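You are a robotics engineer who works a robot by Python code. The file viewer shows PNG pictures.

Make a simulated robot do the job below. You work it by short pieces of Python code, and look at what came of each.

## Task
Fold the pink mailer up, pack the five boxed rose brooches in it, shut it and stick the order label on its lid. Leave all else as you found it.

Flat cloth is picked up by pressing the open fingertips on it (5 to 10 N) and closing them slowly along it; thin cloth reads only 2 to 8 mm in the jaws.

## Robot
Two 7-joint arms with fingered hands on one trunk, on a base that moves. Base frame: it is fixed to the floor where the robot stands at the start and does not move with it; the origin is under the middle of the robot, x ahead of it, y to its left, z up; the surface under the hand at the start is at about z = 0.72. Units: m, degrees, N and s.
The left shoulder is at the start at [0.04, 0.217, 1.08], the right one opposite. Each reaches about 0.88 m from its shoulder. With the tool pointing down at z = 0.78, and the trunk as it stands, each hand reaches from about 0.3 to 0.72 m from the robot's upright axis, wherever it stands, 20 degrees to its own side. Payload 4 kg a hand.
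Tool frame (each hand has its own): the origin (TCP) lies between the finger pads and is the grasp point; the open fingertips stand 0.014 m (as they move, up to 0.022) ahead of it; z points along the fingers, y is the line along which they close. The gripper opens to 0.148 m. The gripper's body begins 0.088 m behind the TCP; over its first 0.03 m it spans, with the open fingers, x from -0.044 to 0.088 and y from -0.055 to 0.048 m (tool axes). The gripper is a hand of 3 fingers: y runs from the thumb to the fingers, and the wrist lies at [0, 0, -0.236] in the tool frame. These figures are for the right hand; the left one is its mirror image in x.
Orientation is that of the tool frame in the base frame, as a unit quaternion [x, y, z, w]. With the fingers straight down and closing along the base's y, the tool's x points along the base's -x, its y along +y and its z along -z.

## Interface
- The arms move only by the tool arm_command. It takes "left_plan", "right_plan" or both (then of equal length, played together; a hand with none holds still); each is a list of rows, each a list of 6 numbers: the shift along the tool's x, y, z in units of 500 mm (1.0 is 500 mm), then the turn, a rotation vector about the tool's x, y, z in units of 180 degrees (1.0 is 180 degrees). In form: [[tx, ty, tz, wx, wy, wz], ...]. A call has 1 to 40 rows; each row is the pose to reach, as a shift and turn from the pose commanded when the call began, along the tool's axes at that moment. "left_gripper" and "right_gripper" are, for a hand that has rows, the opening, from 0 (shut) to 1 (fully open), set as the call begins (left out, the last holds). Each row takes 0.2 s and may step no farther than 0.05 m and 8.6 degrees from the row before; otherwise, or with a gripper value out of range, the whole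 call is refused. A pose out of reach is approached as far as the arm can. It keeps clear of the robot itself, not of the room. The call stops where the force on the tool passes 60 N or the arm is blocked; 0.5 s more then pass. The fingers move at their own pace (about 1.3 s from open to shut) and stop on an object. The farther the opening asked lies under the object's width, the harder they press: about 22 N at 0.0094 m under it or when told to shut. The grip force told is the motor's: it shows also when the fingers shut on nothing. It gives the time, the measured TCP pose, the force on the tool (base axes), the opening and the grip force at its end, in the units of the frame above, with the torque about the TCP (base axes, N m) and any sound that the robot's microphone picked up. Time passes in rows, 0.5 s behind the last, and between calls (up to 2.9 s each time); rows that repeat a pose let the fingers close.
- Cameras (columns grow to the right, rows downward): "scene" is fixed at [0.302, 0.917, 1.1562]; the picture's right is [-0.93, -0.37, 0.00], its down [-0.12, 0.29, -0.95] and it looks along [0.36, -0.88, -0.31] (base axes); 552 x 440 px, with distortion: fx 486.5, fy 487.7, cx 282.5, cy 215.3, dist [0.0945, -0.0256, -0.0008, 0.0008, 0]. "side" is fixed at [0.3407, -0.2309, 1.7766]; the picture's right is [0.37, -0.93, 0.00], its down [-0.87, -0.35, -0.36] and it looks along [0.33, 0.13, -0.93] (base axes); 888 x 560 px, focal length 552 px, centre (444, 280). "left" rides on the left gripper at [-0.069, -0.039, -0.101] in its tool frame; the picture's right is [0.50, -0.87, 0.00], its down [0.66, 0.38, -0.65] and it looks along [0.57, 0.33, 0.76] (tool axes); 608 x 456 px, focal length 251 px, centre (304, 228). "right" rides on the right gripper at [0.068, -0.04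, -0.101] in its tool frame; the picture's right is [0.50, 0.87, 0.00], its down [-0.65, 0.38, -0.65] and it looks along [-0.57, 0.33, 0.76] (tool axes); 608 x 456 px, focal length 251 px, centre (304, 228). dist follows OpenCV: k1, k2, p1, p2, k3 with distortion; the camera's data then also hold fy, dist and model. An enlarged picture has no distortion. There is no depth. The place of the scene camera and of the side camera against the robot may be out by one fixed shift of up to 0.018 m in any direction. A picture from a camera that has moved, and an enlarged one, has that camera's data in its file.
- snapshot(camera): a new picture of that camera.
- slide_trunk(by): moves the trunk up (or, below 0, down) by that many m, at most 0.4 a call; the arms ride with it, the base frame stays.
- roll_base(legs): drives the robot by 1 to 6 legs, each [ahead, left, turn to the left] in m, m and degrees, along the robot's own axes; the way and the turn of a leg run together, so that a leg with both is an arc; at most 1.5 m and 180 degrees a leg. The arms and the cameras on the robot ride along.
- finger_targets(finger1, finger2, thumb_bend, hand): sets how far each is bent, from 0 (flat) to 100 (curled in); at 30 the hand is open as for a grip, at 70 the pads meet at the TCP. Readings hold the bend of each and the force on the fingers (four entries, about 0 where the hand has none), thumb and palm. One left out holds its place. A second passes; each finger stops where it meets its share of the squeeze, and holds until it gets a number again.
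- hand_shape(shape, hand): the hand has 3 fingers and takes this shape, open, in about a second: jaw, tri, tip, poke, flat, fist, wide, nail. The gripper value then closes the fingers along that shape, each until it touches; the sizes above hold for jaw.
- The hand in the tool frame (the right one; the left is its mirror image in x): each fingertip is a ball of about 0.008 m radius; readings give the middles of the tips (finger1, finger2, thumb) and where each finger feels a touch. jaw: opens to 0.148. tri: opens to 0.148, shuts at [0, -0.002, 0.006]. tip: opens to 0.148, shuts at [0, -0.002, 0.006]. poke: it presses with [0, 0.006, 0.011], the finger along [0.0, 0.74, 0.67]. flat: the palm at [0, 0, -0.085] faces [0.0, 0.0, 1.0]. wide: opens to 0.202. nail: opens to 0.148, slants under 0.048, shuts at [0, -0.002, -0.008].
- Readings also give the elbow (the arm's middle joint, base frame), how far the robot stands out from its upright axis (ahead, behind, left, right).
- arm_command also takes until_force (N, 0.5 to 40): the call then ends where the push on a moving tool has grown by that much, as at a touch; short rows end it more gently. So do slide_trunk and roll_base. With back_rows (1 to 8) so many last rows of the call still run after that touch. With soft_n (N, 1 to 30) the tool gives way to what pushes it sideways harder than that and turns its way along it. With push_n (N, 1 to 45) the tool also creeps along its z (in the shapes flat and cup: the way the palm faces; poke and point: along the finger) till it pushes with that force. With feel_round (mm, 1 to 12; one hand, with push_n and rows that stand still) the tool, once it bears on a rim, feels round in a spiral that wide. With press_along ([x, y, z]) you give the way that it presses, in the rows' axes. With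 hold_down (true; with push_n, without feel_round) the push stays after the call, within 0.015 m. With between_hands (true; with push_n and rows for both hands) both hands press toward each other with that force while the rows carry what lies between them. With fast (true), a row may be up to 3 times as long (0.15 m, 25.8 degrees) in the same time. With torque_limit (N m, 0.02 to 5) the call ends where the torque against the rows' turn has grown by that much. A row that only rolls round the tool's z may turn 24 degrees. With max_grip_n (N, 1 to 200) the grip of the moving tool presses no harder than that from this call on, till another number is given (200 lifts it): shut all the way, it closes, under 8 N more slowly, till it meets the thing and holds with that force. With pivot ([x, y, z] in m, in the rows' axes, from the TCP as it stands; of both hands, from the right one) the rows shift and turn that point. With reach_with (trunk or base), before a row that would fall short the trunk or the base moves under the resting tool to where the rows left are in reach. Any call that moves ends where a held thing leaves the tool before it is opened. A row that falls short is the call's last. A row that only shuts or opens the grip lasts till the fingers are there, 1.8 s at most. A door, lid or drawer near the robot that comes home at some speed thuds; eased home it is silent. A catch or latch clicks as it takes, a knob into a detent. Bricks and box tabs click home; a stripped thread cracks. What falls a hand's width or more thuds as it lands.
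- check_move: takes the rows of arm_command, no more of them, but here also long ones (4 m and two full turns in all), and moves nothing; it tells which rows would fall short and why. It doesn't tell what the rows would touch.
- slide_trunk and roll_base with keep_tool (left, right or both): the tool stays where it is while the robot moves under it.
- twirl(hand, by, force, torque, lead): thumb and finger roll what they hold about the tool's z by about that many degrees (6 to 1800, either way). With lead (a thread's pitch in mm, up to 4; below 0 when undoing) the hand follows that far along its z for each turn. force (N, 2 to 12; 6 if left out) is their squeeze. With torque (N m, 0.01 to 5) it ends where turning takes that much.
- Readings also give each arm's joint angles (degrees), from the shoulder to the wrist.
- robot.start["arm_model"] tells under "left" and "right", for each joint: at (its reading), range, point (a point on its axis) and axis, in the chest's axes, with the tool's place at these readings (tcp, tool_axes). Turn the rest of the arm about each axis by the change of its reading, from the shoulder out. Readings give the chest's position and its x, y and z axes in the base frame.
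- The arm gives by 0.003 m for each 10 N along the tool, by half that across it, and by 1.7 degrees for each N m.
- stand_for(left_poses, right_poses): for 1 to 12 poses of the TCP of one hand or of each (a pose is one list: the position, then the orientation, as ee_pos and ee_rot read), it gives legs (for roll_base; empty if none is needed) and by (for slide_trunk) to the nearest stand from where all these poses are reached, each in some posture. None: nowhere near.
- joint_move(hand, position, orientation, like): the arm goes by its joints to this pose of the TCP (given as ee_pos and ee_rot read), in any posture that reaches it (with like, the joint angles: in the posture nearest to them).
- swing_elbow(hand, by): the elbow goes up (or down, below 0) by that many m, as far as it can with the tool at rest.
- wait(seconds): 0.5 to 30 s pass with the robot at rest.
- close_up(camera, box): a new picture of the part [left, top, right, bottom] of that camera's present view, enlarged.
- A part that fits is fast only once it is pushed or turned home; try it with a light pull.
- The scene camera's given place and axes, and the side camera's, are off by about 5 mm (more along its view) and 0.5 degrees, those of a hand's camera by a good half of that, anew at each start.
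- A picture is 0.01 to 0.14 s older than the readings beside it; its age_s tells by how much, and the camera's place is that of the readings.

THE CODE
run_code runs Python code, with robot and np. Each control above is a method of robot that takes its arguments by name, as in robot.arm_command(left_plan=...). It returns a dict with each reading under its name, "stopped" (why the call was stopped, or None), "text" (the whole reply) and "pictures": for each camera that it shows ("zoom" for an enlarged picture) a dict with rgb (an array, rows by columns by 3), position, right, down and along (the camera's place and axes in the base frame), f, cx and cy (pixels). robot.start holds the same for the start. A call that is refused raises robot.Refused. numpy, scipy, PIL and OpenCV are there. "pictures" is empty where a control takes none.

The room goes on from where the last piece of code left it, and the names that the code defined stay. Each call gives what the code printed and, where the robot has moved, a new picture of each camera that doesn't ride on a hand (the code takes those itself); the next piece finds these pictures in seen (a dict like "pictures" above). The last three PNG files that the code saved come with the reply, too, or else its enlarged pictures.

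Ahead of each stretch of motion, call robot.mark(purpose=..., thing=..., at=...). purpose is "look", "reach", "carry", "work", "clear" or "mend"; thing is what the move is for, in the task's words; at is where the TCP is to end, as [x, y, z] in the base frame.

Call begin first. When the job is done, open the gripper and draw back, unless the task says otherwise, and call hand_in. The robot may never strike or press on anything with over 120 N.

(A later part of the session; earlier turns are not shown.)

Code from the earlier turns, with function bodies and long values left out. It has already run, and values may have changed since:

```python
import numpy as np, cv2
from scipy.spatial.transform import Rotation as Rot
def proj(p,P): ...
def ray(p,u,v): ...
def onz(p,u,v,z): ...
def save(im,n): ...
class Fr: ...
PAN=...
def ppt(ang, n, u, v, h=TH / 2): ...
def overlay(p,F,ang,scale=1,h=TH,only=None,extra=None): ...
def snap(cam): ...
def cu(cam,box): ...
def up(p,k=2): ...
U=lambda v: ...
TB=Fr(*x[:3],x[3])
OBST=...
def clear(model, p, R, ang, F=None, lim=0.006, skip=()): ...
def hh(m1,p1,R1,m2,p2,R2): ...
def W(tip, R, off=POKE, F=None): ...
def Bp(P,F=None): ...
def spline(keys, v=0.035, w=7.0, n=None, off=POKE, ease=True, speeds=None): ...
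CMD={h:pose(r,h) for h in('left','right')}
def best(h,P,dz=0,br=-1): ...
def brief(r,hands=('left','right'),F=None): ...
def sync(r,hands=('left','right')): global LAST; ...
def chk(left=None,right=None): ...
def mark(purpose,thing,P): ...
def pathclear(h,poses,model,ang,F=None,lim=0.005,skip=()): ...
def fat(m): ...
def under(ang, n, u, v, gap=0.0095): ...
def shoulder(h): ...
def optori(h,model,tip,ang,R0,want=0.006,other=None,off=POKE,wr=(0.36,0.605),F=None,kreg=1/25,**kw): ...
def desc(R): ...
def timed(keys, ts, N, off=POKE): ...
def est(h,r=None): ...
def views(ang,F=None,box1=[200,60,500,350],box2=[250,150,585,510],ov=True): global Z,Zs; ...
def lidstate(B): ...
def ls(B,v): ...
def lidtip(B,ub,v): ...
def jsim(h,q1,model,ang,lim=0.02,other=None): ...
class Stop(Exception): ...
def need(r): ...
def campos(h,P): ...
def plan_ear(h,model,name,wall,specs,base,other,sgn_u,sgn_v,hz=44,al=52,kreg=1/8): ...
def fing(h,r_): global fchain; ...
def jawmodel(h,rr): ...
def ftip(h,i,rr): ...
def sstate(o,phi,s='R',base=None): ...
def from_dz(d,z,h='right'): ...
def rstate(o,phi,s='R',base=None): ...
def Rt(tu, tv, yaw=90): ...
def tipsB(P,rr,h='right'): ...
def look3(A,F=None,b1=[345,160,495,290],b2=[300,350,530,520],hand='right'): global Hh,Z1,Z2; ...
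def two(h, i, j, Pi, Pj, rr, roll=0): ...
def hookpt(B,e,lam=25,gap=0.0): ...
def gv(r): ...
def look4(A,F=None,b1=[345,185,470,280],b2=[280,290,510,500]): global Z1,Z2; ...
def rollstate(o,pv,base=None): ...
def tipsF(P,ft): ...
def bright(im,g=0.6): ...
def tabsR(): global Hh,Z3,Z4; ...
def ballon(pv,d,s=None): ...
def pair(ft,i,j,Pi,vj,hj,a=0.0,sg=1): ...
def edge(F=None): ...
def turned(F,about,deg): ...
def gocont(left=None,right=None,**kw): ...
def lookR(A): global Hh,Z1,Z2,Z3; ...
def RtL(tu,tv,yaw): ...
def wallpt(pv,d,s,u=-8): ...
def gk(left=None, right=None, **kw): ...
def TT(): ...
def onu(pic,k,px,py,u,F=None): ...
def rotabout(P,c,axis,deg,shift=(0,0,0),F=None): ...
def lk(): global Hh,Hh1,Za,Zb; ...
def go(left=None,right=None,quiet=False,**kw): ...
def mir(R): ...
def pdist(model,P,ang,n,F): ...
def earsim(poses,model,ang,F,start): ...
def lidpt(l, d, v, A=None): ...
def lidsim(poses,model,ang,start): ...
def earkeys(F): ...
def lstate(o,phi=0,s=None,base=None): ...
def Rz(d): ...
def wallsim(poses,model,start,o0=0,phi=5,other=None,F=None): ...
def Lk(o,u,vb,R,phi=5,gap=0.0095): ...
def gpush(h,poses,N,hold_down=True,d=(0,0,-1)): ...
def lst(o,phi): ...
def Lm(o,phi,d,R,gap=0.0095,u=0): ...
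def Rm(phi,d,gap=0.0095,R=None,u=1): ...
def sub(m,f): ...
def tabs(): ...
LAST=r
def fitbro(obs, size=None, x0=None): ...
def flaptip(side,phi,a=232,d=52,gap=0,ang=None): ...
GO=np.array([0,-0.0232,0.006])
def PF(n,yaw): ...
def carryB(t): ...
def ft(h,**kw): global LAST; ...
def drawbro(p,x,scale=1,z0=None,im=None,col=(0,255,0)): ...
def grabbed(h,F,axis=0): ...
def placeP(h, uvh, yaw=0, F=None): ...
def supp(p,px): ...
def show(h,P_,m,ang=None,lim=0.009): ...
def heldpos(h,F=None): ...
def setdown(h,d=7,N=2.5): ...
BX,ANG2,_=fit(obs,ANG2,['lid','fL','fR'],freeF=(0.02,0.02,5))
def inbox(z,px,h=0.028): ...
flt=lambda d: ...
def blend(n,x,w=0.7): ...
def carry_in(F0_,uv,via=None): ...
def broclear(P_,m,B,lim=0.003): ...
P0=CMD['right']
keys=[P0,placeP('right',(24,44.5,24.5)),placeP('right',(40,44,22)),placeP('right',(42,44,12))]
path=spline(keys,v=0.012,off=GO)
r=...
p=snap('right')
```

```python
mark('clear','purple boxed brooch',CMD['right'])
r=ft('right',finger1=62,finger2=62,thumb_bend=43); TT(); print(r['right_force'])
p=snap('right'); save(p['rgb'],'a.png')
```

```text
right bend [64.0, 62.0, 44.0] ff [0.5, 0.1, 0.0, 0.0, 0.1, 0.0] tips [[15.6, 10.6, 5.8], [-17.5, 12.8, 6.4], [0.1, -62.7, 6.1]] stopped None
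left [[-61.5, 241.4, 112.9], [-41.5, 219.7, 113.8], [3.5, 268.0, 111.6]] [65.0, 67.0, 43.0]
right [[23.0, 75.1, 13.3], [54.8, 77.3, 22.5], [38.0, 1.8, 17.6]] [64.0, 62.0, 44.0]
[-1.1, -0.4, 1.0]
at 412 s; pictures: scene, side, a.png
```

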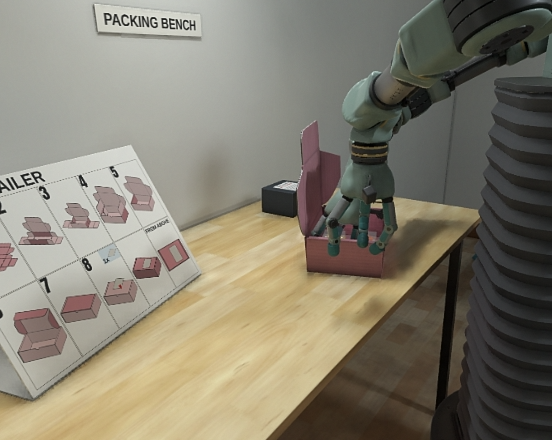

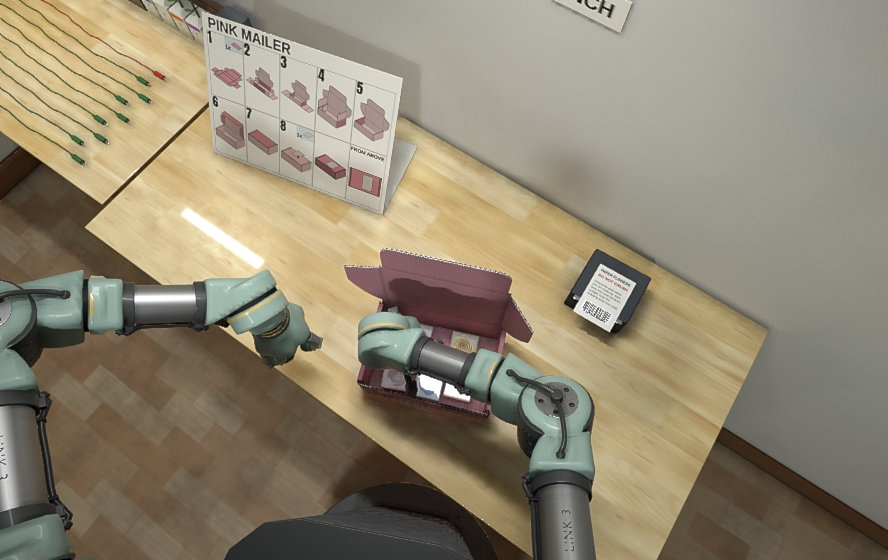

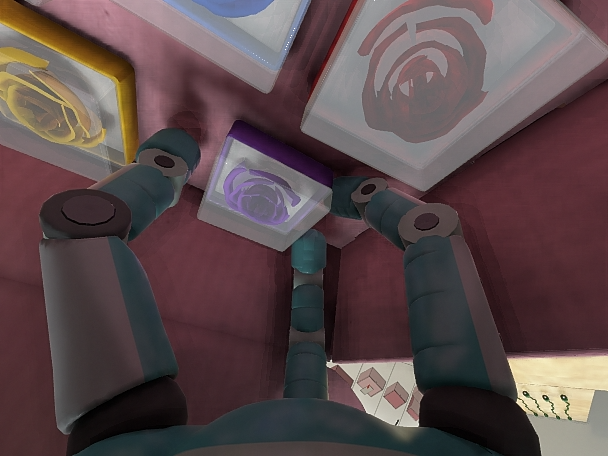

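```python
for n in('lid','fL','fR','tuck','T'):
    if n in PAN: print(n,PAN[n])
print(PAN.keys(),ANG2,OBST.keys() if hasattr(OBST,'keys') else OBST)
for h in('left','right'): print(h,(BX.l(shoulder(h))*1000).round())
```

```text
lid ('B', (150, 0), (0, -1, 0), [(150, 108.7), (298.5, 108.7), (298.5, -108.7), (150, -108.7)])
fL ('lid', (0, 108.7), (1, 0, 0), [(153, 108.7), (154.5, 119), (159, 129), (168, 141), (182, 152.5), (198, 163.5), (215, 174), (268.7, 174), (292, 108.7)])
fR ('lid', (0, -108.7), (-1, 0, 0), [(153, -108.7), (154.5, -119), (159, -129), (168, -141), (182, -152.5), (198, -163.5), (215, -174), (268.7, -174), (292, -108.7)])
tuck ('lid', (298.5, 0), (0, -1, 0), [(298.5, 104), (345, 104), (355, 102), (363, 95), (366.5, 84), (366.5, -84), (363, -95), (355, -102), (345, -104), (298.5, -104)])
dict_keys(['base', 'F', 'B', 'lid', 'tuck', 'eBL', 'eFL', 'oL', 'sL', 'iL', 'fL', 'eBR', 'eFR', 'oR', 'sR', 'iR', 'fR']) {'B': np.float64(85.71479795661223), 'lid': np.float64(-0.2405982404317283), 'fR': np.float64(41.503949099731685), 'F': np.float64(87.53977104574517), 'eFR': 90, 'eBR': 90, 'eFL': 90, 'eBL': 90, 'oR': 90, 'sR': 82, 'iR': 98, 'oL': 90, 'sL': 80, 'iL': 100, 'fL': np.float64(-0.30470959383581103)} dict_keys(['table', 'wall', 'disp', 'board', 'label'])
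left [-459.  210.  506.]
right [-434. -222.  507.]
at 412 s; pictures: none, as the robot has not moved
```

```python
sync(LAST)
BRO={'or':(-31,-58,0),'bl':(-42,-1,0),'ye':(43,-49,0),'red':(-33,58,0),'pu':(41,45,0)}
tp=np.array(LAST['right_fingertips']); rr_r=np.hypot(tp[:,0],tp[:,1]); print(rr_r)
MR=jawmodel('right',list(rr_r)); THR=tp[2].copy()
print(desc(Bp(CMD['right'])[1]))
for tu,tv,yaw in[(17,22,90),(22,22,90),(25,25,90),(25,25,105),(22,30,100)]:
    P=W((36,2,11),Rt(tu,tv,yaw),THR)
    A=dict(ANG2,tuck=100,fL=90)
    print((tu,tv,yaw),tipsB(P,list(rr_r)),show('right',P,MR,A,0.015),broclear(P,MR,BRO,0.008),best('right',P))
def tuckpt(phi,t=57,v=55,hh_=1.5,lid=None):
    A=dict(ANG2,tuck=phi)
    if lid is not None: A['lid']=lid
    return ppt(A,'tuck',(298.5+t)/1000,v/1000,hh_/1000)*1000
PC=np.array([0,-0.002,0.006])
ML8=jawmodel('left',0.0095)
PR=W((36,2,11),Rt(25,25,90),THR)
for phi,lid,tilt in[(0,0,12),(30,5,35),(60,6,60),(100,4,85)]:
    P=W(tuckpt(phi,lid=lid),Rt(tilt,0,180),PC)
    print(phi,tuckpt(phi,lid=lid).round(),best('left',P,br=1),best('left',P,br=-1),hh(ML8,*Bp(P),MR,*Bp(PR)),(BX.l(P[0]+P[1]@[0,0,-0.236])*1000).round())
```

```text
[0.01886054 0.02168156 0.06270008]
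[90, 0, 17]
(17, 22, 90) [[16, 70, 33], [50, 69, 44], [36, 2, 11]] {'F:cam': 10.2, 'lid:f2prox': 10.2, 'lid:f2mid': 13.1, 'tuck:wrist': 6.9} {'ye:thmid': 7.5, 'pu:f1dist': 0.5, 'pu:f1tip': -4.2, 'pu:f2tip': 6.1} ([65, 17, -102, 87, 63, -55, 14], 40)
(22, 22, 90) [[16, 70, 32], [48, 69, 45], [36, 2, 11]] {'F:cam': -0.5} {'ye:thmid': 7.1, 'pu:f1dist': -0.7, 'pu:f1tip': -5.4, 'pu:f2tip': 7.4} ([64, 17, -103, 90, 53, -57, 22], 40)
(25, 25, 90) [[15, 69, 34], [46, 67, 49], [36, 2, 11]] {'F:cam': -7.5} {'ye:thmid': 5.4, 'pu:f1dist': 1.8, 'pu:f1tip': -3.0} ([63, 19, -104, 93, 45, -54, 27], 42)
(25, 25, 105) [[-1, 65, 24], [28, 71, 42], [36, 2, 11]] {'F:cam': -16.2} {'ye:thmid': 5.6, 'red:f1dist': -7.6, 'red:f1tip': -3.2, 'red:f1mid': -0.4, 'pu:f1tip': 7.4, 'pu:f2tip': 4.5} ([62, 19, -105, 95, 42, -55, 15], 42)
(22, 30, 100) [[3, 64, 34], [34, 67, 50], [36, 2, 11]] {'F:cam': -11.8} {'ye:thmid': 3.2, 'red:f1dist': 2.8, 'red:f1tip': 3.4, 'pu:f1tip': 5.3} ([64, 21, -106, 94, 44, -45, 15], 41)
0 [ 97.  55. 280.] ([96, 14, -98, 82, -123, 95, 37], 37) ([91, 14, -91, 82, 112, -103, -83], 37) (96, 'f2prox', 'wrist') [ 45.  55. 516.]
30 [ 51.  55. 272.] ([102, 18, -112, 115, -150, 88, 77], 14) ([88, 21, -95, 115, 84, -106, -53], 29) (41, 'f2prox', 'wrist') [-90.  55. 470.]
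60 [ 27.  55. 250.] ([64, 21, -91, 128, 136, 131, 42], 16) ([75, 20, -104, 128, 56, -128, -30], 16) (2, 'f2prox', 'wrist') [-183.   55.  370.]
100 [ 26.  55. 214.] ([50, 21, -102, 116, 100, 119, 55], 28) ([57, 20, -110, 116, 10, -127, -33], 28) (-13, 'palm', 'wrist') [-215.   55.  233.]
at 412 s; pictures: none, as the robot has not moved
```

```python
p=snap('right')
def drawall(p,B,k=2):
    im=up(p,k)
    for n,(u,v,a) in B.items():
        F_=Fr(u/1000,v/1000,a,0.003)
        for h_ in(0,0.025):
            Q=BX.w(F_.w(np.array([[x,y,h_] for x,y in[(-.0254,-.0254),(.0254,-.0254),(.0254,.0254),(-.0254,.0254)]])))
            cv2.polylines(im,[((proj(p,Q)*k-0.5)*16).round().astype(np.int32)],True,(0,255,0) if h_ else (255,255,0),1,cv2.LINE_AA,4)
    return im
save(drawall(p,BRO),'a.png')
```

```text
at 412 s; pictures: a.png
```

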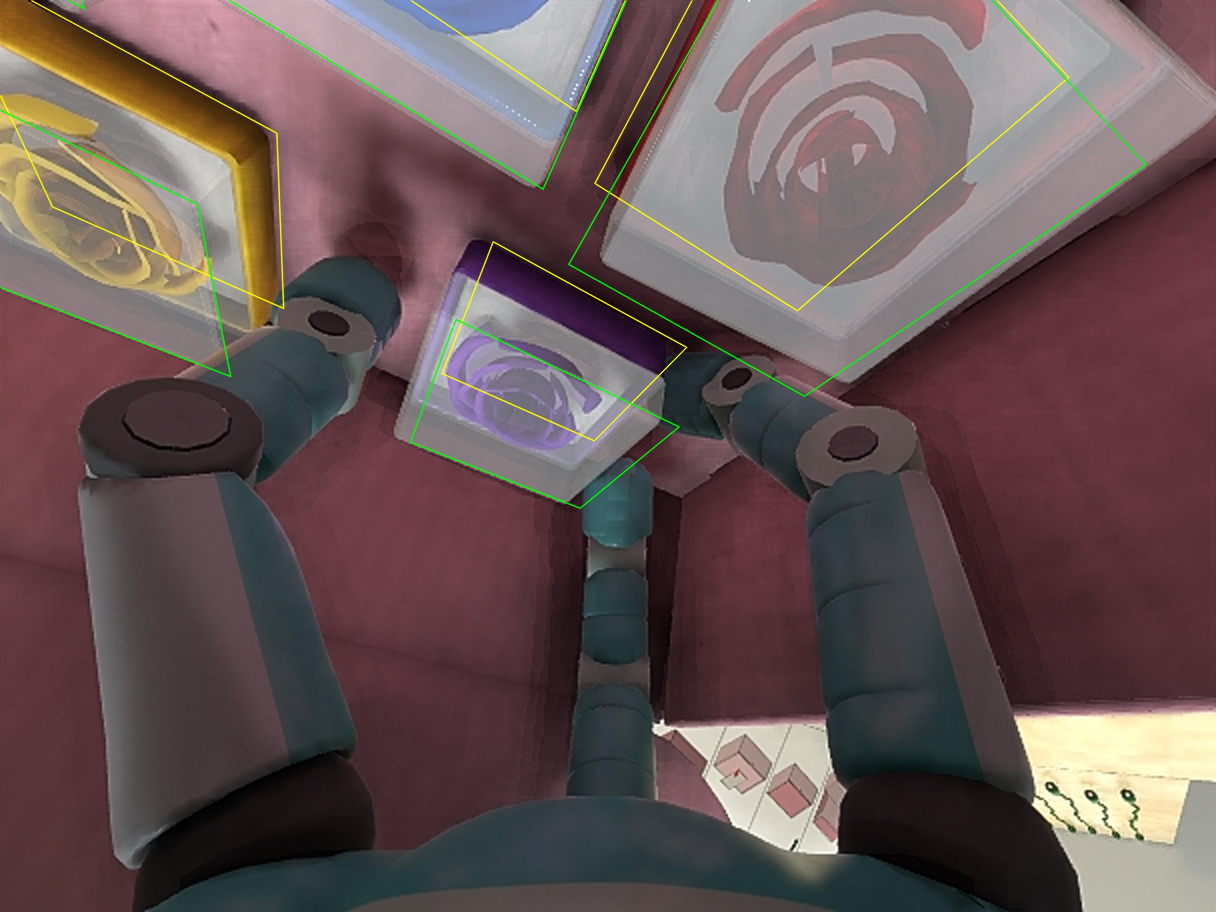

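```python
BRO={'or':(-31,-58,0),'bl':(-42,-1,0),'ye':(43,-49,0),'red':(-34,62,-3),'pu':(41,41,0)}
A90=dict(ANG2,fL=92,lid=6)
for tu,tv,yaw in[(12,28,90),(14,28,85),(12,30,80),(14,26,95)]:
    P=W((37,0,11),Rt(tu,tv,yaw),THR)
    print((tu,tv,yaw),tipsB(P,list(rr_r)),show('right',P,MR,A90,0.015),broclear(P,MR,BRO,0.008),best('right',P))
RA=0.039
MA={h:jawmodel(h,RA) for h in('left','right')}
OA={h:ftip(h,0,RA) for h in('left','right')}
def flapP(side,phi,th=0,a=252,d=48,gap=0,R=None,other=None):
    h='left' if side=='L' else 'right'; A=dict(ANG2,lid=th)
    return W(flaptip(side,phi,a,d,gap,A),R,OA[h])
for phi,th,R in[(0,0,Rt(10,-40,240)),(0,0,Rt(20,-35,240)),(45,5,Rt(10,-40,240)),(92,5,Rt(5,-42,240)),(92,30,Rt(5,-42,240)),(92,64,Rt(5,-42,240))]:
    P=flapP('L',phi,th,R=R,**(dict(a=260,d=36) if th>10 else {}))
    print(phi,th,tipsB(P,RA,'left'),show('left',P,MA['left'],dict(ANG2,fL=phi,lid=th,tuck=0 if th<10 else 55),0.012),best('left',P,br=1),round(np.linalg.norm(P[0]+P[1]@[0,0,-0.236]-shoulder('left')),3))
```

```text
(12, 28, 90) [[17, 64, 41], [52, 64, 49], [37, 0, 11]] {'B:f2mid': 12.0, 'lid:f2prox': 1.4, 'lid:f2mid': 5.8} {'ye:thmid': 3.2, 'ye:thdist': 6.4, 'pu:f1tip': 4.0, 'pu:thtip': 6.2} ([66, 19, -102, 85, 73, -45, 1], 42)
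(14, 28, 85) [[23, 65, 43], [57, 62, 50], [37, 0, 11]] {'B:f2dist': 9.8, 'B:f2tip': 11.6, 'B:f2mid': 7.8, 'lid:f2prox': -3.7, 'lid:f2dist': 12.9, 'lid:f2mid': 0.7} {'ye:thmid': 3.1, 'ye:thdist': 6.5, 'pu:f1tip': 5.4, 'pu:thtip': 6.2} ([66, 20, -102, 85, 69, -45, 9], 43)
(12, 30, 80) [[30, 64, 47], [64, 58, 52], [37, 0, 11]] {'B:f2dist': 2.4, 'B:f2tip': 5.0, 'B:f2mid': -0.1, 'lid:f2prox': -9.3, 'lid:f2dist': 6.0, 'lid:palm': 6.0, 'lid:f2mid': -8.5} {'ye:thmid': 2.2, 'ye:thdist': 6.0, 'pu:thtip': 6.2} ([66, 20, -101, 83, 76, -42, 6], 43)
(14, 26, 95) [[11, 65, 36], [45, 67, 46], [37, 0, 11]] {'F:cam': 12.4, 'lid:f2prox': 11.6} {'ye:thmid': 4.1, 'ye:thdist': 7.0, 'pu:f1dist': 5.8, 'pu:f1tip': 0.6, 'pu:thtip': 6.1} ([66, 19, -102, 87, 67, -48, 3], 42)
0 0 [[99, 157, 176], [155, 134, 207], [159, 186, 164]] {'fL:f1dist': -9.3, 'fL:f1tip': -1.0, 'fL:f1mid': -8.5} ([74, 33, -86, 61, -81, 67, 52], 56) 0.585
0 0 [[99, 157, 176], [151, 135, 214], [158, 190, 176]] {'fL:f1dist': -9.5, 'fL:f1tip': -1.0, 'fL:f1mid': -6.1} ([74, 39, -88, 78, -92, 52, 71], 59) 0.542
45 5 [[54, 150, 177], [109, 127, 208], [113, 179, 164]] {'fL:f1dist': -0.6, 'fL:f1tip': -1.0, 'fL:f1mid': 1.6} ([73, 40, -88, 78, -83, 60, 64], 59) 0.541
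92 5 [[32, 117, 176], [89, 94, 204], [92, 144, 158]] {'lid:f2dist': -1.2, 'lid:f2tip': -1.7, 'lid:f2mid': 1.3, 'tuck:f2prox': 8.0, 'tuck:f2dist': 1.4, 'tuck:f2tip': 11.9, 'tuck:f2mid': 1.3, 'fL:f1tip': -1.0, 'fL:f2tip': 6.8, 'fL:f2dist': 3.3, 'fL:f1dist': 2.3, 'fL:f2mid': 4.8} ([73, 38, -88, 79, -82, 61, 67], 59) 0.537
92 30 [[1, 117, 158], [59, 94, 186], [61, 144, 140]] {'fL:f1dist': 2.3, 'fL:f1tip': -1.0} ([71, 41, -90, 87, -83, 56, 71], 57) 0.513
92 64 [[-32, 117, 99], [26, 94, 126], [28, 144, 81]] {'lid:f2dist': 9.4, 'lid:f2tip': 5.1, 'sL:f1tip': 10.8, 'fL:f1dist': 2.2, 'fL:f1tip': -1.0, 'fL:f2tip': 11.2} ([66, 42, -95, 89, -82, 47, 72], 52) 0.506
at 412 s; pictures: none, as the robot has not moved
```

```python
def mincl(h,P,m,A,skip):
    c=clear(m,*Bp(P),A,lim=0.03,skip=skip); 
    if not c: return (30,'')
    k=min(c,key=c.get); return c[k],k
res=[]
for RA in(0.06,0.082):
  m=jawmodel('left',RA); o=ftip('left',0,RA)
  for yaw in(240,255,270,285):
    for tu in(0,10,20):
      for tv in(-25,-40):
        R=Rt(tu,tv,yaw); cs=[]
        for phi,th,a,d in[(0,0,255,53),(45,5,255,50),(92,5,255,45),(92,64,260,36)]:
            A=dict(ANG2,lid=th,fL=phi,tuck=0 if th<10 else 55)
            P=W(flaptip('L',phi,a,d,0,A),R,o); cs.append(mincl('left',P,m,A,('f1tip',)))
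            if phi==0: wd=np.linalg.norm(P[0]+P[1]@[0,0,-0.236]-shoulder('left'))
        res.append((min(c[0] for c in cs),RA,yaw,tu,tv,round(wd,3),cs))
for r_ in sorted([x for x in res if x[5]<0.61],key=lambda x:-x[0])[:10]: print(r_)
```

```text
(-1.3, 0.082, 270, 10, -25, np.float64(0.608), [(-1.3, 'fL:f1dist'), (1.2, 'fL:f1dist'), (1.7, 'fL:f1dist'), (1.6, 'fL:f1dist')])
(-3.1, 0.082, 255, 20, -40, np.float64(0.592), [(-3.1, 'fL:f1dist'), (1.3, 'fL:f1dist'), (2.6, 'fL:f1dist'), (2.5, 'fL:f1dist')])
(-3.3, 0.082, 270, 20, -40, np.float64(0.594), [(-3.3, 'fL:f1dist'), (1.4, 'fL:f1dist'), (2.8, 'fL:f1dist'), (2.7, 'fL:f1dist')])
(-3.5, 0.082, 240, 20, -25, np.float64(0.567), [(-3.5, 'fL:f1dist'), (0.3, 'fL:f1dist'), (1.2, 'fL:f1dist'), (1.1, 'fL:f1dist')])
(-3.6, 0.082, 255, 20, -25, np.float64(0.57), [(-3.6, 'fL:f1dist'), (0.4, 'fL:f1dist'), (1.5, 'fL:f1dist'), (1.4, 'fL:f1dist')])
(-3.8, 0.082, 270, 20, -25, np.float64(0.569), [(-3.8, 'fL:f1dist'), (0.6, 'fL:f1dist'), (1.8, 'fL:f1dist'), (1.6, 'fL:f1dist')])
(-5.1, 0.06, 285, 10, -40, np.float64(0.605), [(-5.1, 'fL:f1dist'), (0.5, 'fL:f1dist'), (2.2, 'fL:f1dist'), (2.1, 'fL:f1dist')])
(-5.2, 0.06, 240, 10, -40, np.float64(0.605), [(-5.2, 'fL:f1dist'), (0.6, 'fL:f1dist'), (2.4, 'fL:f1dist'), (2.2, 'fL:f1dist')])
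(-5.2, 0.06, 255, 10, -40, np.float64(0.609), [(-5.2, 'fL:f1dist'), (0.6, 'fL:f1dist'), (2.3, 'fL:f1dist'), (2.2, 'fL:f1dist')])
(-5.2, 0.06, 270, 10, -40, np.float64(0.609), [(-5.2, 'fL:f1dist'), (0.5, 'fL:f1dist'), (2.3, 'fL:f1dist'), (2.1, 'fL:f1dist')])
at 412 s; pictures: none, as the robot has not moved
```

```python
RA=0.082
MA={h:jawmodel(h,RA) for h in('left','right')}; OA={h:ftip(h,0,RA) for h in('left','right')}
RL0=Rt(14,-28,265)
kl=[CMD['left'],W((-20,215,140),Rt(8,-16,245),OA['left']),W((75,207,168),Rt(14,-26,263),OA['left']),W((116,192,176),RL0,OA['left']),W(flaptip('L',0,255,53,12),RL0,OA['left'])]
pl=spline(kl,v=0.03,w=6.5,off=OA['left'])
kr=[CMD['right'],W((37,4,23),Rt(16,14,92),THR),W((37,1,19),Rt(14,25,94),THR),W((37,0,13.5),Rt(14,29,95),THR)]
pr=spline(kr,n=len(pl),v=0.012,off=THR)
print(len(pl),pathclear('left',pl,MA['left'],ANG2,lim=0.015))
print(flt(pathclear('right',pr,MR,ANG2,lim=0.01)))
for P in pr: print(broclear(P,MR,BRO,0.002),end=' ')
print(chk(pl,pr))
```

```text
14 {'fL:f2dist': (-6.5, 5), 'fL:f2tip': (-8.0, 5), 'fL:f2mid': (-0.7, 5), 'board:f2dist': (-9.5, 11), 'board:f2tip': (-3.8, 11), 'board:f2prox': (-9.5, 11), 'board:f2mid': (-8.5, 10), 'fL:f1dist': (9.5, 13), 'fL:f1tip': (10.7, 13), 'fL:f1mid': (10.4, 13)}
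{'B:f2prox': (2.6, 0), 'B:f2mid': (5.6, 0), 'lid:f2prox': (2.6, 0), 'lid:f2mid': (7.3, 1)}
{'pu:f2dist': 1.5, 'pu:f1dist': -0.5, 'pu:f1tip': -1.7, 'pu:f2tip': -0.3} {'pu:f1dist': -0.2, 'pu:f1tip': -1.2, 'pu:f2tip': 0.4} {'pu:f1dist': 0.1, 'pu:f1tip': -0.8} {'pu:f1dist': 0.7, 'pu:f1tip': -0.7} {'pu:f1tip': -0.3} {'pu:f1tip': 0.7} {} {} {} {} {} {} {} {} every row is in reach
left fingertips at the last pose, as now bent (base frame): [[0.696, 0.077, 0.899], [0.724, 0.085, 0.906], [0.711, 0.14, 0.873]]
right fingertips at the last pose, as now bent (base frame): [[0.559, -0.074, 0.762], [0.59, -0.067, 0.772], [0.594, -0.133, 0.731]]
at 412 s; pictures: scene, side
```

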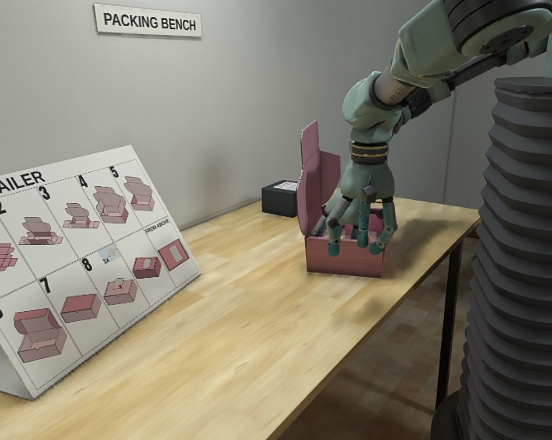

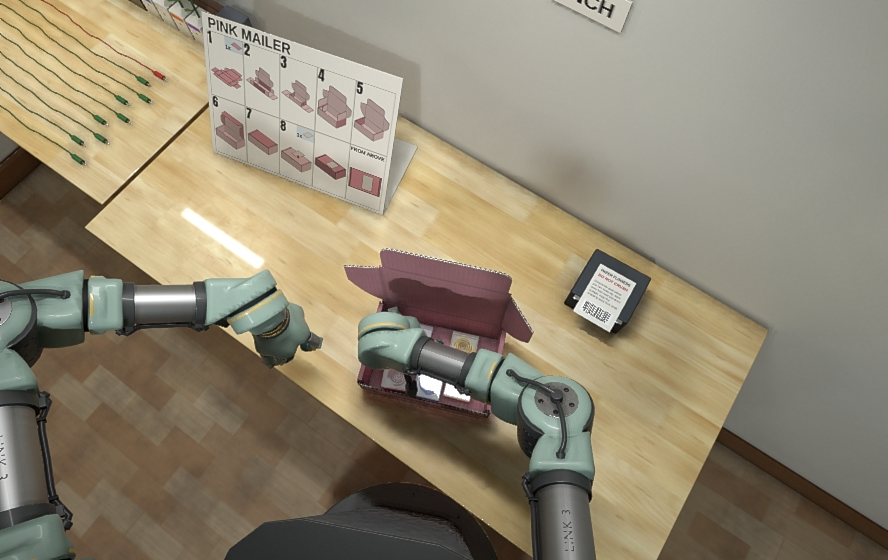

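```python
RRA=[0.082,0.022,0.036]
MA={h:jawmodel(h,RRA) for h in('left','right')}
kl=[CMD['left'],W((-20,205,140),Rt(8,-16,245),OA['left']),W((70,198,168),Rt(14,-26,263),OA['left']),W((113,188,176),RL0,OA['left']),W(flaptip('L',0,255,53,12),RL0,OA['left'])]
pl=spline(kl,v=0.03,w=6.5,off=OA['left'])
kr=[CMD['right'],W((37,5,23),Rt(16,14,92),THR),W((37,1,19),Rt(14,25,94),THR),W((37,0,13.5),Rt(14,29,95),THR)]
pr=spline(kr,n=len(pl),v=0.012,off=THR)
print(len(pl),pathclear('left',pl,MA['left'],ANG2,lim=0.03)); print(OBST['board'])
```

```text
14 {'fL:f2prox': (10.4, 6), 'fL:f2dist': (14.3, 6), 'fL:f2tip': (16.0, 6), 'fL:f2mid': (8.3, 6), 'fL:f1tip': (10.7, 13), 'fL:f1dist': (9.5, 13), 'fL:f1mid': (10.4, 13), 'board:f2prox': (-6.2, 12), 'board:f2mid': (-3.4, 12), 'board:f2tip': (6.7, 11), 'board:palm': (20.1, 13), 'board:f2dist': (4.1, 12), 'board:thdist': (25.4, 13), 'board:thtip': (23.1, 13)}
([0.19, 0.235, 0], [0.45, 0.7, 0.33])
at 412 s; pictures: none, as the robot has not moved
```

```python
sc=snap('scene'); sd=snap('side')
def tri2(obs):
    A=np.zeros((3,3)); b=np.zeros(3)
    for p,x,y in obs:
        o=np.array(p['position']); d=onz(p,x,y,o[2]-1)-o if 0 else None
        d=ray(p,x,y); d=d[1] if isinstance(d,tuple) else d; d=d/np.linalg.norm(d); M=np.eye(3)-np.outer(d,d); A+=M; b+=M@o
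    return np.linalg.solve(A,b)
b0=tri2([(sc,201,276),(sd,383,213)]); b1=tri2([(sc,132,146),(sd,403,78)])
print((TB.l(b0)*1000).round(),(TB.l(b1)*1000).round(),(BX.l(b0)*1000).round(),(BX.l(b1)*1000).round())
S=np.array([b0+(b1-b0)*t+TB.d(np.array([0,s,0])) for t in np.linspace(0,1,30) for s in np.linspace(0,0.15,15)])
def boardcl(P,m):
    C=m[0]@P[1].T+P[0]; return round(float((np.linalg.norm(C[:,None]-S,axis=-1).min(1)-m[1]).min()*1000))
print([boardcl(P,MA['left']) for P in pl])
```

```text
[271. 239.  -1.] [413. 266. 263.] [295. 183.  -1.] [437. 156. 263.]
[325, 316, 304, 292, 280, 268, 257, 242, 225, 208, 187, 166, 162, 162]
at 412 s; pictures: none, as the robot has not moved
```

```python
OBST['board']=([0.335,0.235,0],[0.45,0.7,0.33])
MA={h:jawmodel(h,0.082) for h in('left','right')}
tw=lambda h:(BX.l(CMD[h][0]+CMD[h][1]@OA[h])*1000).round()
print(tw('left'))
kl=[CMD['left'],W((-75,235,140),Rt(7,-14,250),OA['left']),W((0,215,158),Rt(13,-25,265),OA['left']),W((75,200,170),RL0,OA['left']),W((113,188,176),RL0,OA['left']),W(flaptip('L',0,255,53,12),RL0,OA['left'])]
pl=spline(kl,v=0.032,w=7,off=OA['left'])
pr=spline(kr,n=len(pl),v=0.012,off=THR)
c=pathclear('left',pl,MA['left'],ANG2,lim=0.02); print(len(pl),c,min(boardcl(P,MA['left']) for P in pl))
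t=chk(pl,pr); print(t[:60])
if min(v[0] for v in c.values())>6 and t.startswith('every'):
    mark('reach','left lid flap of the pink mailer',pl[-1])
    r=gk(pl,pr,left_gripper=1.0); TT()
    p=snap('left'); save(overlay(p,BX,ANG2,2,only=('fL','lid','tuck')),'a.png')
    p=snap('right'); save(drawall(p,BRO),'b.png')
```

```text
[-120.  269.  113.]
15 {'fL:f2dist': (19.0, 7), 'fL:f2tip': (16.5, 7), 'fL:f1tip': (10.7, 14), 'fL:f1dist': (9.5, 14), 'fL:f1mid': (10.4, 14)} 133
every row is in reach
left fingertips at the last pose, as n
t 416.5 stopped: None chest z 1.2253
  left thumb [198.1 268.4 145.3] tcp [184.7 197.4 186.6] F [ 0.7 -0.3  0.6] ff [0.0, 0.0, 0.0, 0.1, 0.0, 0.1] q [79, 29, -91, 52, -88, 68, 78] w 0.1476 err 3.2 0.3
  right thumb [38.3  2.3 16.2] tcp [28.7 50.7 48.2] F [-0.  -0.7 -0.2] ff [0.0, 0.0, 0.0, 0.0, 0.0, 0.0] q [58, 22, -90, 89, 67, -55, -3] w 0.0578 err 2.7 0.2
  > left joints allow a turn about the tool's z of: [240.0, -90.0]
  > right joints allow a turn about the tool's z of: [200.0, -240.0]
left [[111.9, 160.3, 179.5], [248.0, 157.7, 218.2], [198.1, 268.4, 145.3]] [30.0, 30.0, 30.0]
right [[10.5, 63.8, 43.5], [47.9, 63.1, 53.4], [38.3, 2.3, 16.2]] [62.0, 62.0, 44.0]
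at 416 s; pictures: scene, side, a.png, b.png
```

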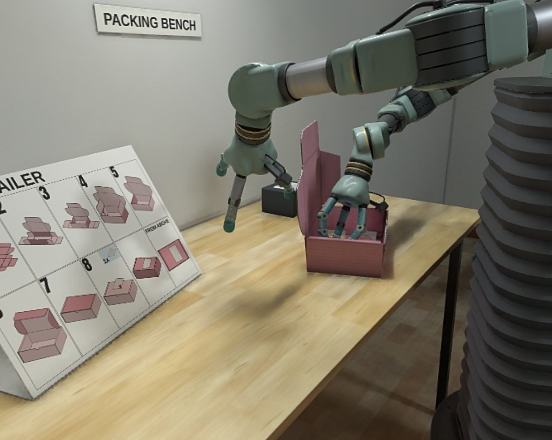

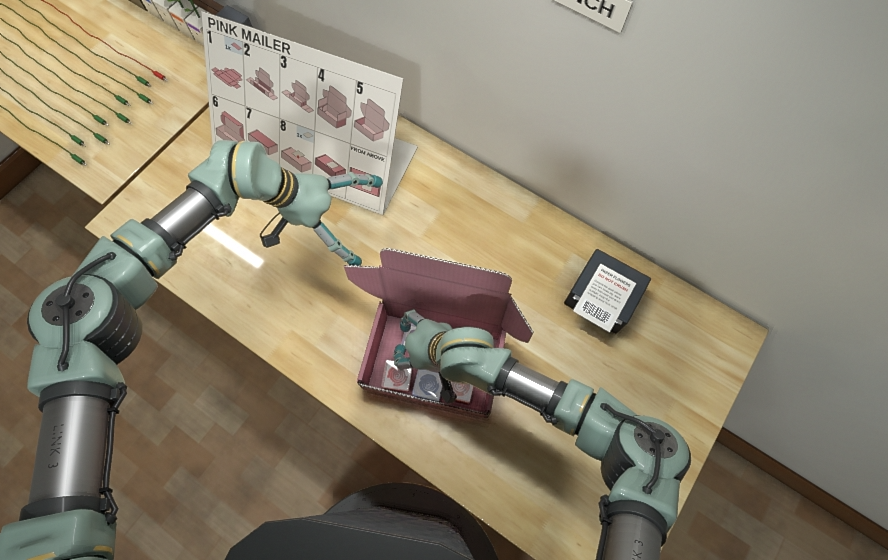

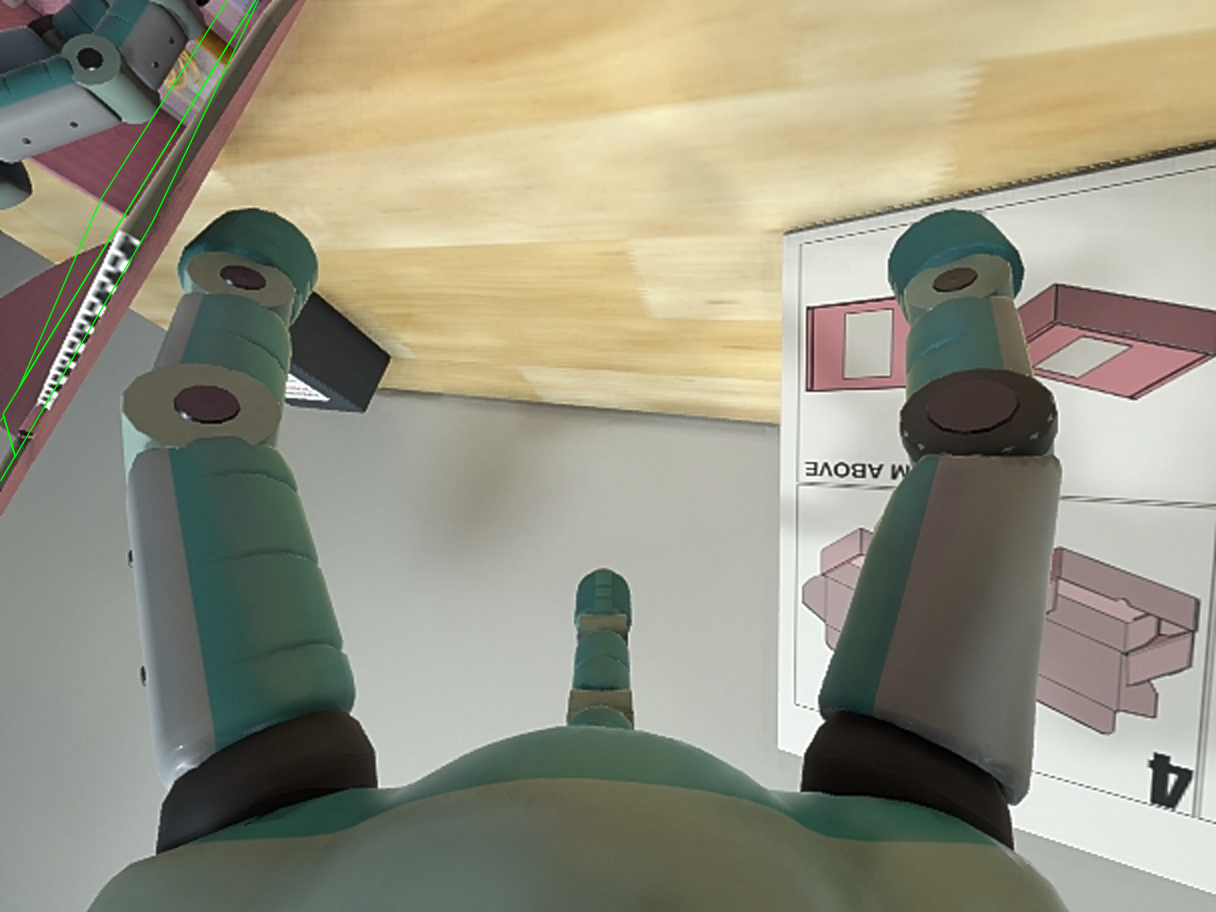

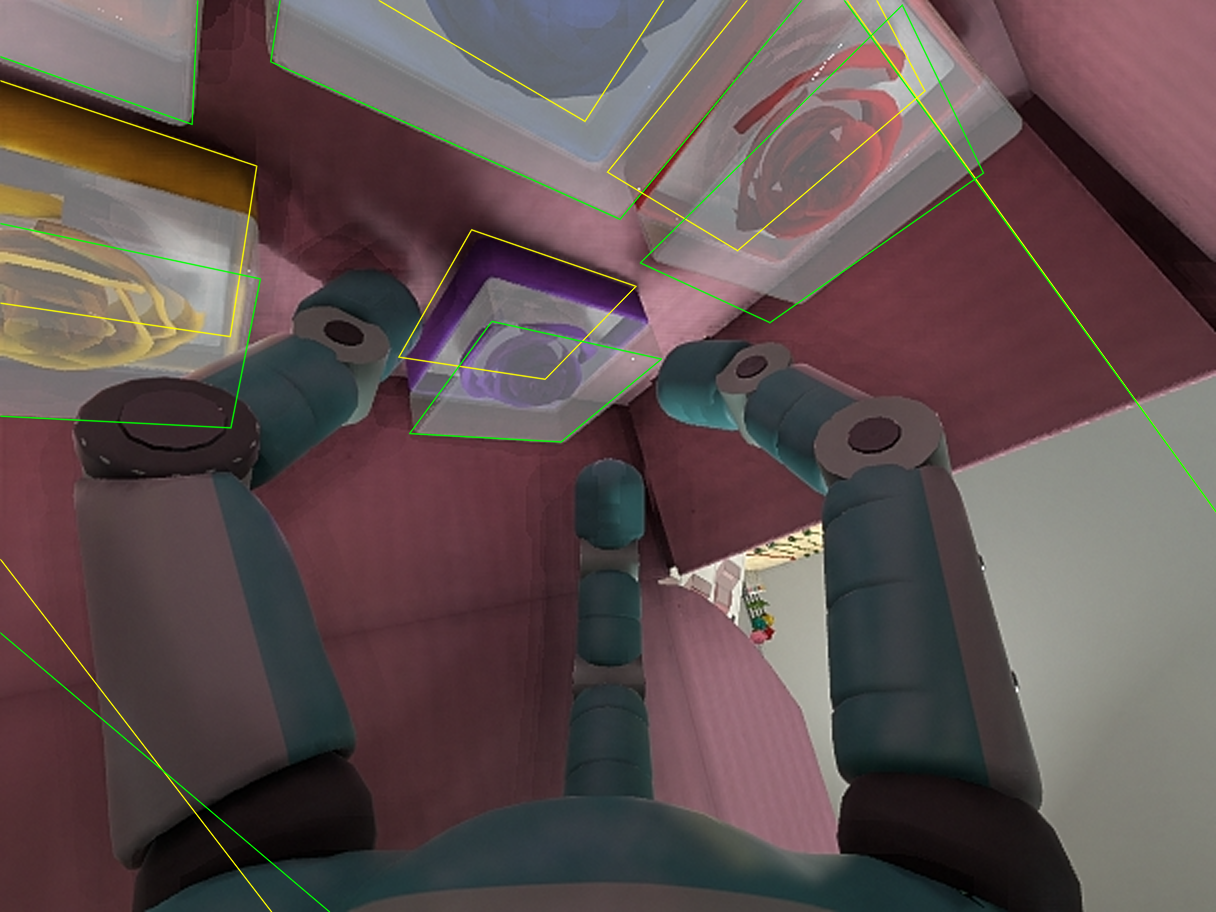

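```python
sync(LAST)
mark('work','pink mailer (hold its floor down)',CMD['right'][0]-[0,0,0.006])
r=gpush('right',[CMD['right']]*4,11); TT()
if r['right_force'][2]>7:
    keys=[CMD['left']]+[W(flaptip('L',phi,255,52,0,dict(ANG2,lid=th)),RL0,OA['left']) for phi,th in[(0,0),(12,4),(30,6),(50,6),(70,5),(91,3)]]
    pl=spline(keys,v=0.011,off=OA['left']); print(len(pl))
    mark('work','left lid flap of the pink mailer',pl[-1])
    r=gk(left=pl); TT()
    p=cu('side',[300,230,560,450]); save(overlay(p,BX,dict(ANG2,lid=3,fL=91),1.5,only=('fL','lid','fR','F')),'a.png')
```

```text
t 417.9 stopped: None chest z 1.226
  left thumb [197.2 268.2 144.6] tcp [183.7 197.3 186. ] F [-0.3  0.3  0.1] ff [0.0, 0.0, 0.0, 0.1, 0.0, 0.0] q [79, 28, -91, 52, -88, 68, 77] w 0.1476 err 1.2 0.2
  right thumb [38.2  0.9 13.4] tcp [28.5 49.8 44.7] F [-1.8 -1.2 13.5] ff [0.0, 0.0, 0.0, 0.1, 13.2, 0.0] q [58, 21, -90, 88, 67, -55, -4] w 0.0571 err 0.0 0.0
  > right joints allow a turn about the tool's z of: [210.0, -240.0]
  + left_mean force [-0.04, 0.29, -0.05]
  + right_mean force [-1.39, -2.31, 8.65]
  + right_still pressing with 11
  + right_touch [None, None, [0.0052, -0.063, 0.0132]]
left [[110.8, 160.4, 178.9], [246.9, 157.6, 217.8], [197.2, 268.2, 144.6]] [30.0, 30.0, 30.0]
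right [[10.3, 62.9, 39.7], [47.6, 62.3, 49.8], [38.2, 0.9, 13.4]] [62.0, 62.0, 44.0]
12
t 421.0 stopped: None chest z 1.2283
  left thumb [118.1 229.8 143.9] tcp [104.3 159.3 185.8] F [-0.6  2.   0.3] ff [2.3, 0.1, 0.0, 0.1, 0.0, 0.1] q [80, 39, -95, 83, -97, 57, 105] w 0.1477 err 4.1 0.5
  right thumb [37.7  1.7 13.2] tcp [28.  52.4 44.3] F [-1.8  0.5 10.6] ff [0.0, 0.1, 0.0, 0.1, 10.2, 0.0] q [58, 21, -90, 87, 67, -54, -4] w 0.059 err 2.7 0.5
  > left joints allow a turn about the tool's z of: [270.0, -70.0]
  + left_touch [[-0.0781, 0.051, 0.0098], None, None]
  + right_still pressing with 11
  + right_touch [None, None, [0.0051, -0.0644, 0.0114]]
left [[27.5, 120.5, 181.5], [167.3, 119.6, 218.0], [118.1, 229.8, 143.9]] [27.0, 30.0, 30.0]
right [[9.7, 65.4, 39.4], [47.0, 65.0, 49.5], [37.7, 1.7, 13.2]] [62.0, 62.0, 44.0]
at 421 s; pictures: scene, side, a.png
```

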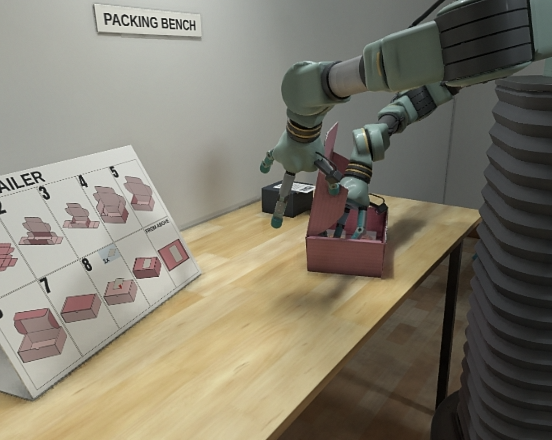

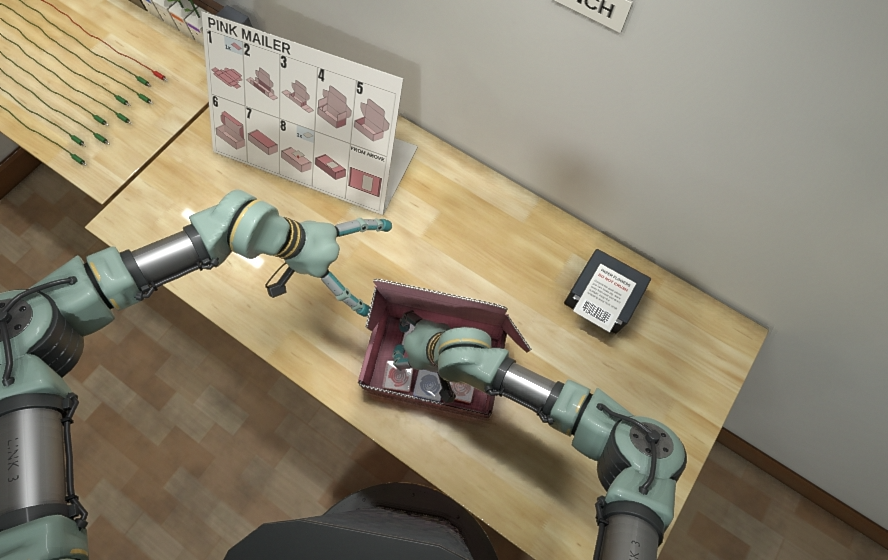

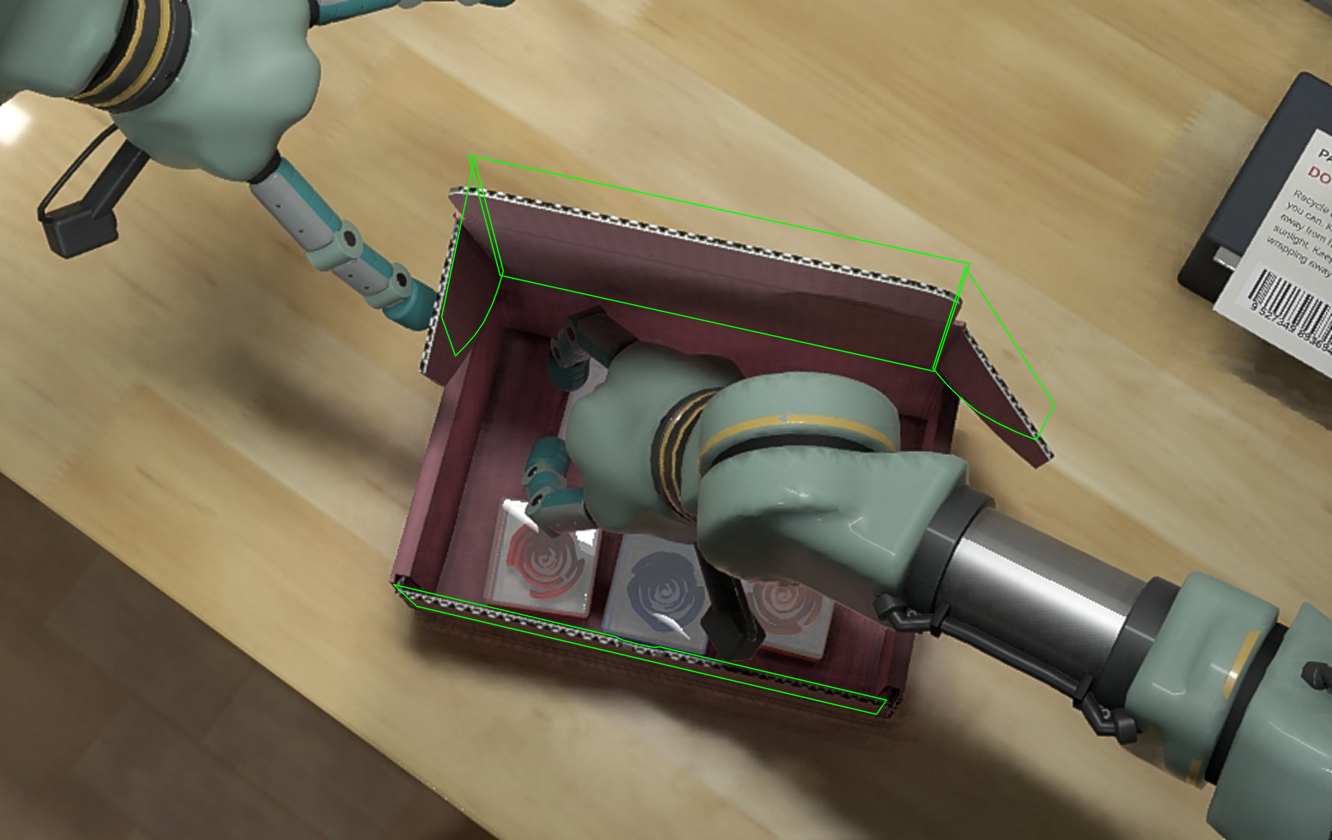

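```python
sync(LAST); CMD['right']=est('right')
def Ry(a): return Rot.from_rotvec([0,-np.radians(a),0]).as_matrix()
print((Ry(30)@np.array([0,0,-1.])).round(2))
RT=lambda tau,b=22: Ry(tau)@Rt(0,b,180)
kl=[CMD['left']]+[W(flaptip('L',phi,255,52,g,dict(ANG2,lid=th)),RL0,OA['left']) for phi,th,g in[(70,5,0),(50,4,2),(40,2,7)]]
pl=spline(kl,v=0.011,off=OA['left']); print(len(pl))
R0=Bp(CMD['right'])[1]
kr=[CMD['right'],W((30,0,45),R0,THR),W((-5,25,140),Rt(14,26,110),PC),W((-5,0,225),Rt(14,24,140),PC),W((25,-30,295),RT(15)@Rot.from_euler('z',10,degrees=True).as_matrix(),PC),W((80,-45,318),RT(15),PC)]
pr=[CMD['right']]*4+spline(kr,speeds=[0.012,0.025,0.035,0.035,0.025],off=PC)
print(len(pr),flt(pathclear('right',pr[4:],MR,dict(ANG2,lid=10,fL=60),lim=0.015)))
print(chk(pl,pr)[:80]); print([desc(Bp(P)[1]) for P in kr])
for phi,lid,tau in[(0,3,15),(30,9,38),(60,10,62),(96,9,84)]:
    P=W(tuckpt(phi,55,-45,lid=lid),RT(tau),PC)
    print(phi,tuckpt(phi,55,-45,lid=lid).round(),best('right',P),(BX.l(P[0]+P[1]@[0,0,-0.236])*1000).round(),show('right',P,jawmodel('right',0.0127),dict(ANG2,lid=lid,tuck=phi,fL=45),0.01))
```

```text
[ 0.5   0.   -0.87]
7
24 {'F:cam': (11.3, 0), 'lid:f2prox': (8.8, 0), 'lid:f2mid': (13.2, 0), 'lid:thdist': (14.9, 11), 'lid:thtip': (12.8, 11), 'tuck:thdist': (-6.5, 14), 'tuck:thprox': (6.3, 12), 'tuck:thtip': (-5.8, 13), 'tuck:thmid': (-2.5, 13), 'tuck:f1dist': (9.7, 18), 'tuck:f1tip': (6.4, 18)}
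every row is in reach
left fingertips at the last pose, as now bent (base frame)
[[95, 64, 32], [95, 64, 32], [110, 62, 30], [140, 60, 28], [173, 57, 26], [-177, 57, 26]]
0 [ 86. -45. 278.] ([81, 33, -80, 98, 103, -83, -91], 46) [  26. -136.  495.] {'tuck:f1tip': -4.1, 'tuck:thdist': 0.6, 'tuck:f1mid': 5.7, 'tuck:f2tip': -1.8, 'tuck:f2dist': 0.9, 'tuck:f1dist': -1.9, 'tuck:thtip': -0.7, 'tuck:thmid': 8.4}
30 [ 38. -45. 268.] ([84, 39, -96, 127, 62, -76, -64], 17) [-101. -136.  444.] {'tuck:f1tip': -2.9, 'tuck:thdist': 2.1, 'tuck:f1mid': 4.2, 'tuck:f2tip': -2.4, 'tuck:f2dist': -0.8, 'tuck:f1dist': -1.4, 'tuck:thtip': -0.3, 'tuck:f2mid': 8.6}
60 [ 17. -45. 245.] ([70, 38, -105, 135, 22, -93, -49], 9) [-182. -136.  349.] {'tuck:f1tip': -2.4, 'tuck:thdist': 2.6, 'tuck:f1mid': 3.0, 'tuck:f2tip': -2.9, 'tuck:f2dist': -1.9, 'tuck:f1dist': -1.3, 'tuck:thtip': -0.3, 'tuck:f2mid': 7.6}
96 [ 16. -45. 213.] ([59, 35, -114, 123, -14, -98, -42], 21) [-208. -136.  234.] {'tuck:f1tip': -1.8, 'tuck:thdist': 3.0, 'tuck:f1mid': 0.4, 'tuck:f2tip': -4.2, 'tuck:f2dist': -4.4, 'tuck:f1dist': -1.5, 'tuck:thtip': -0.8, 'tuck:f2mid': 6.5}
at 421 s; pictures: scene, side
```

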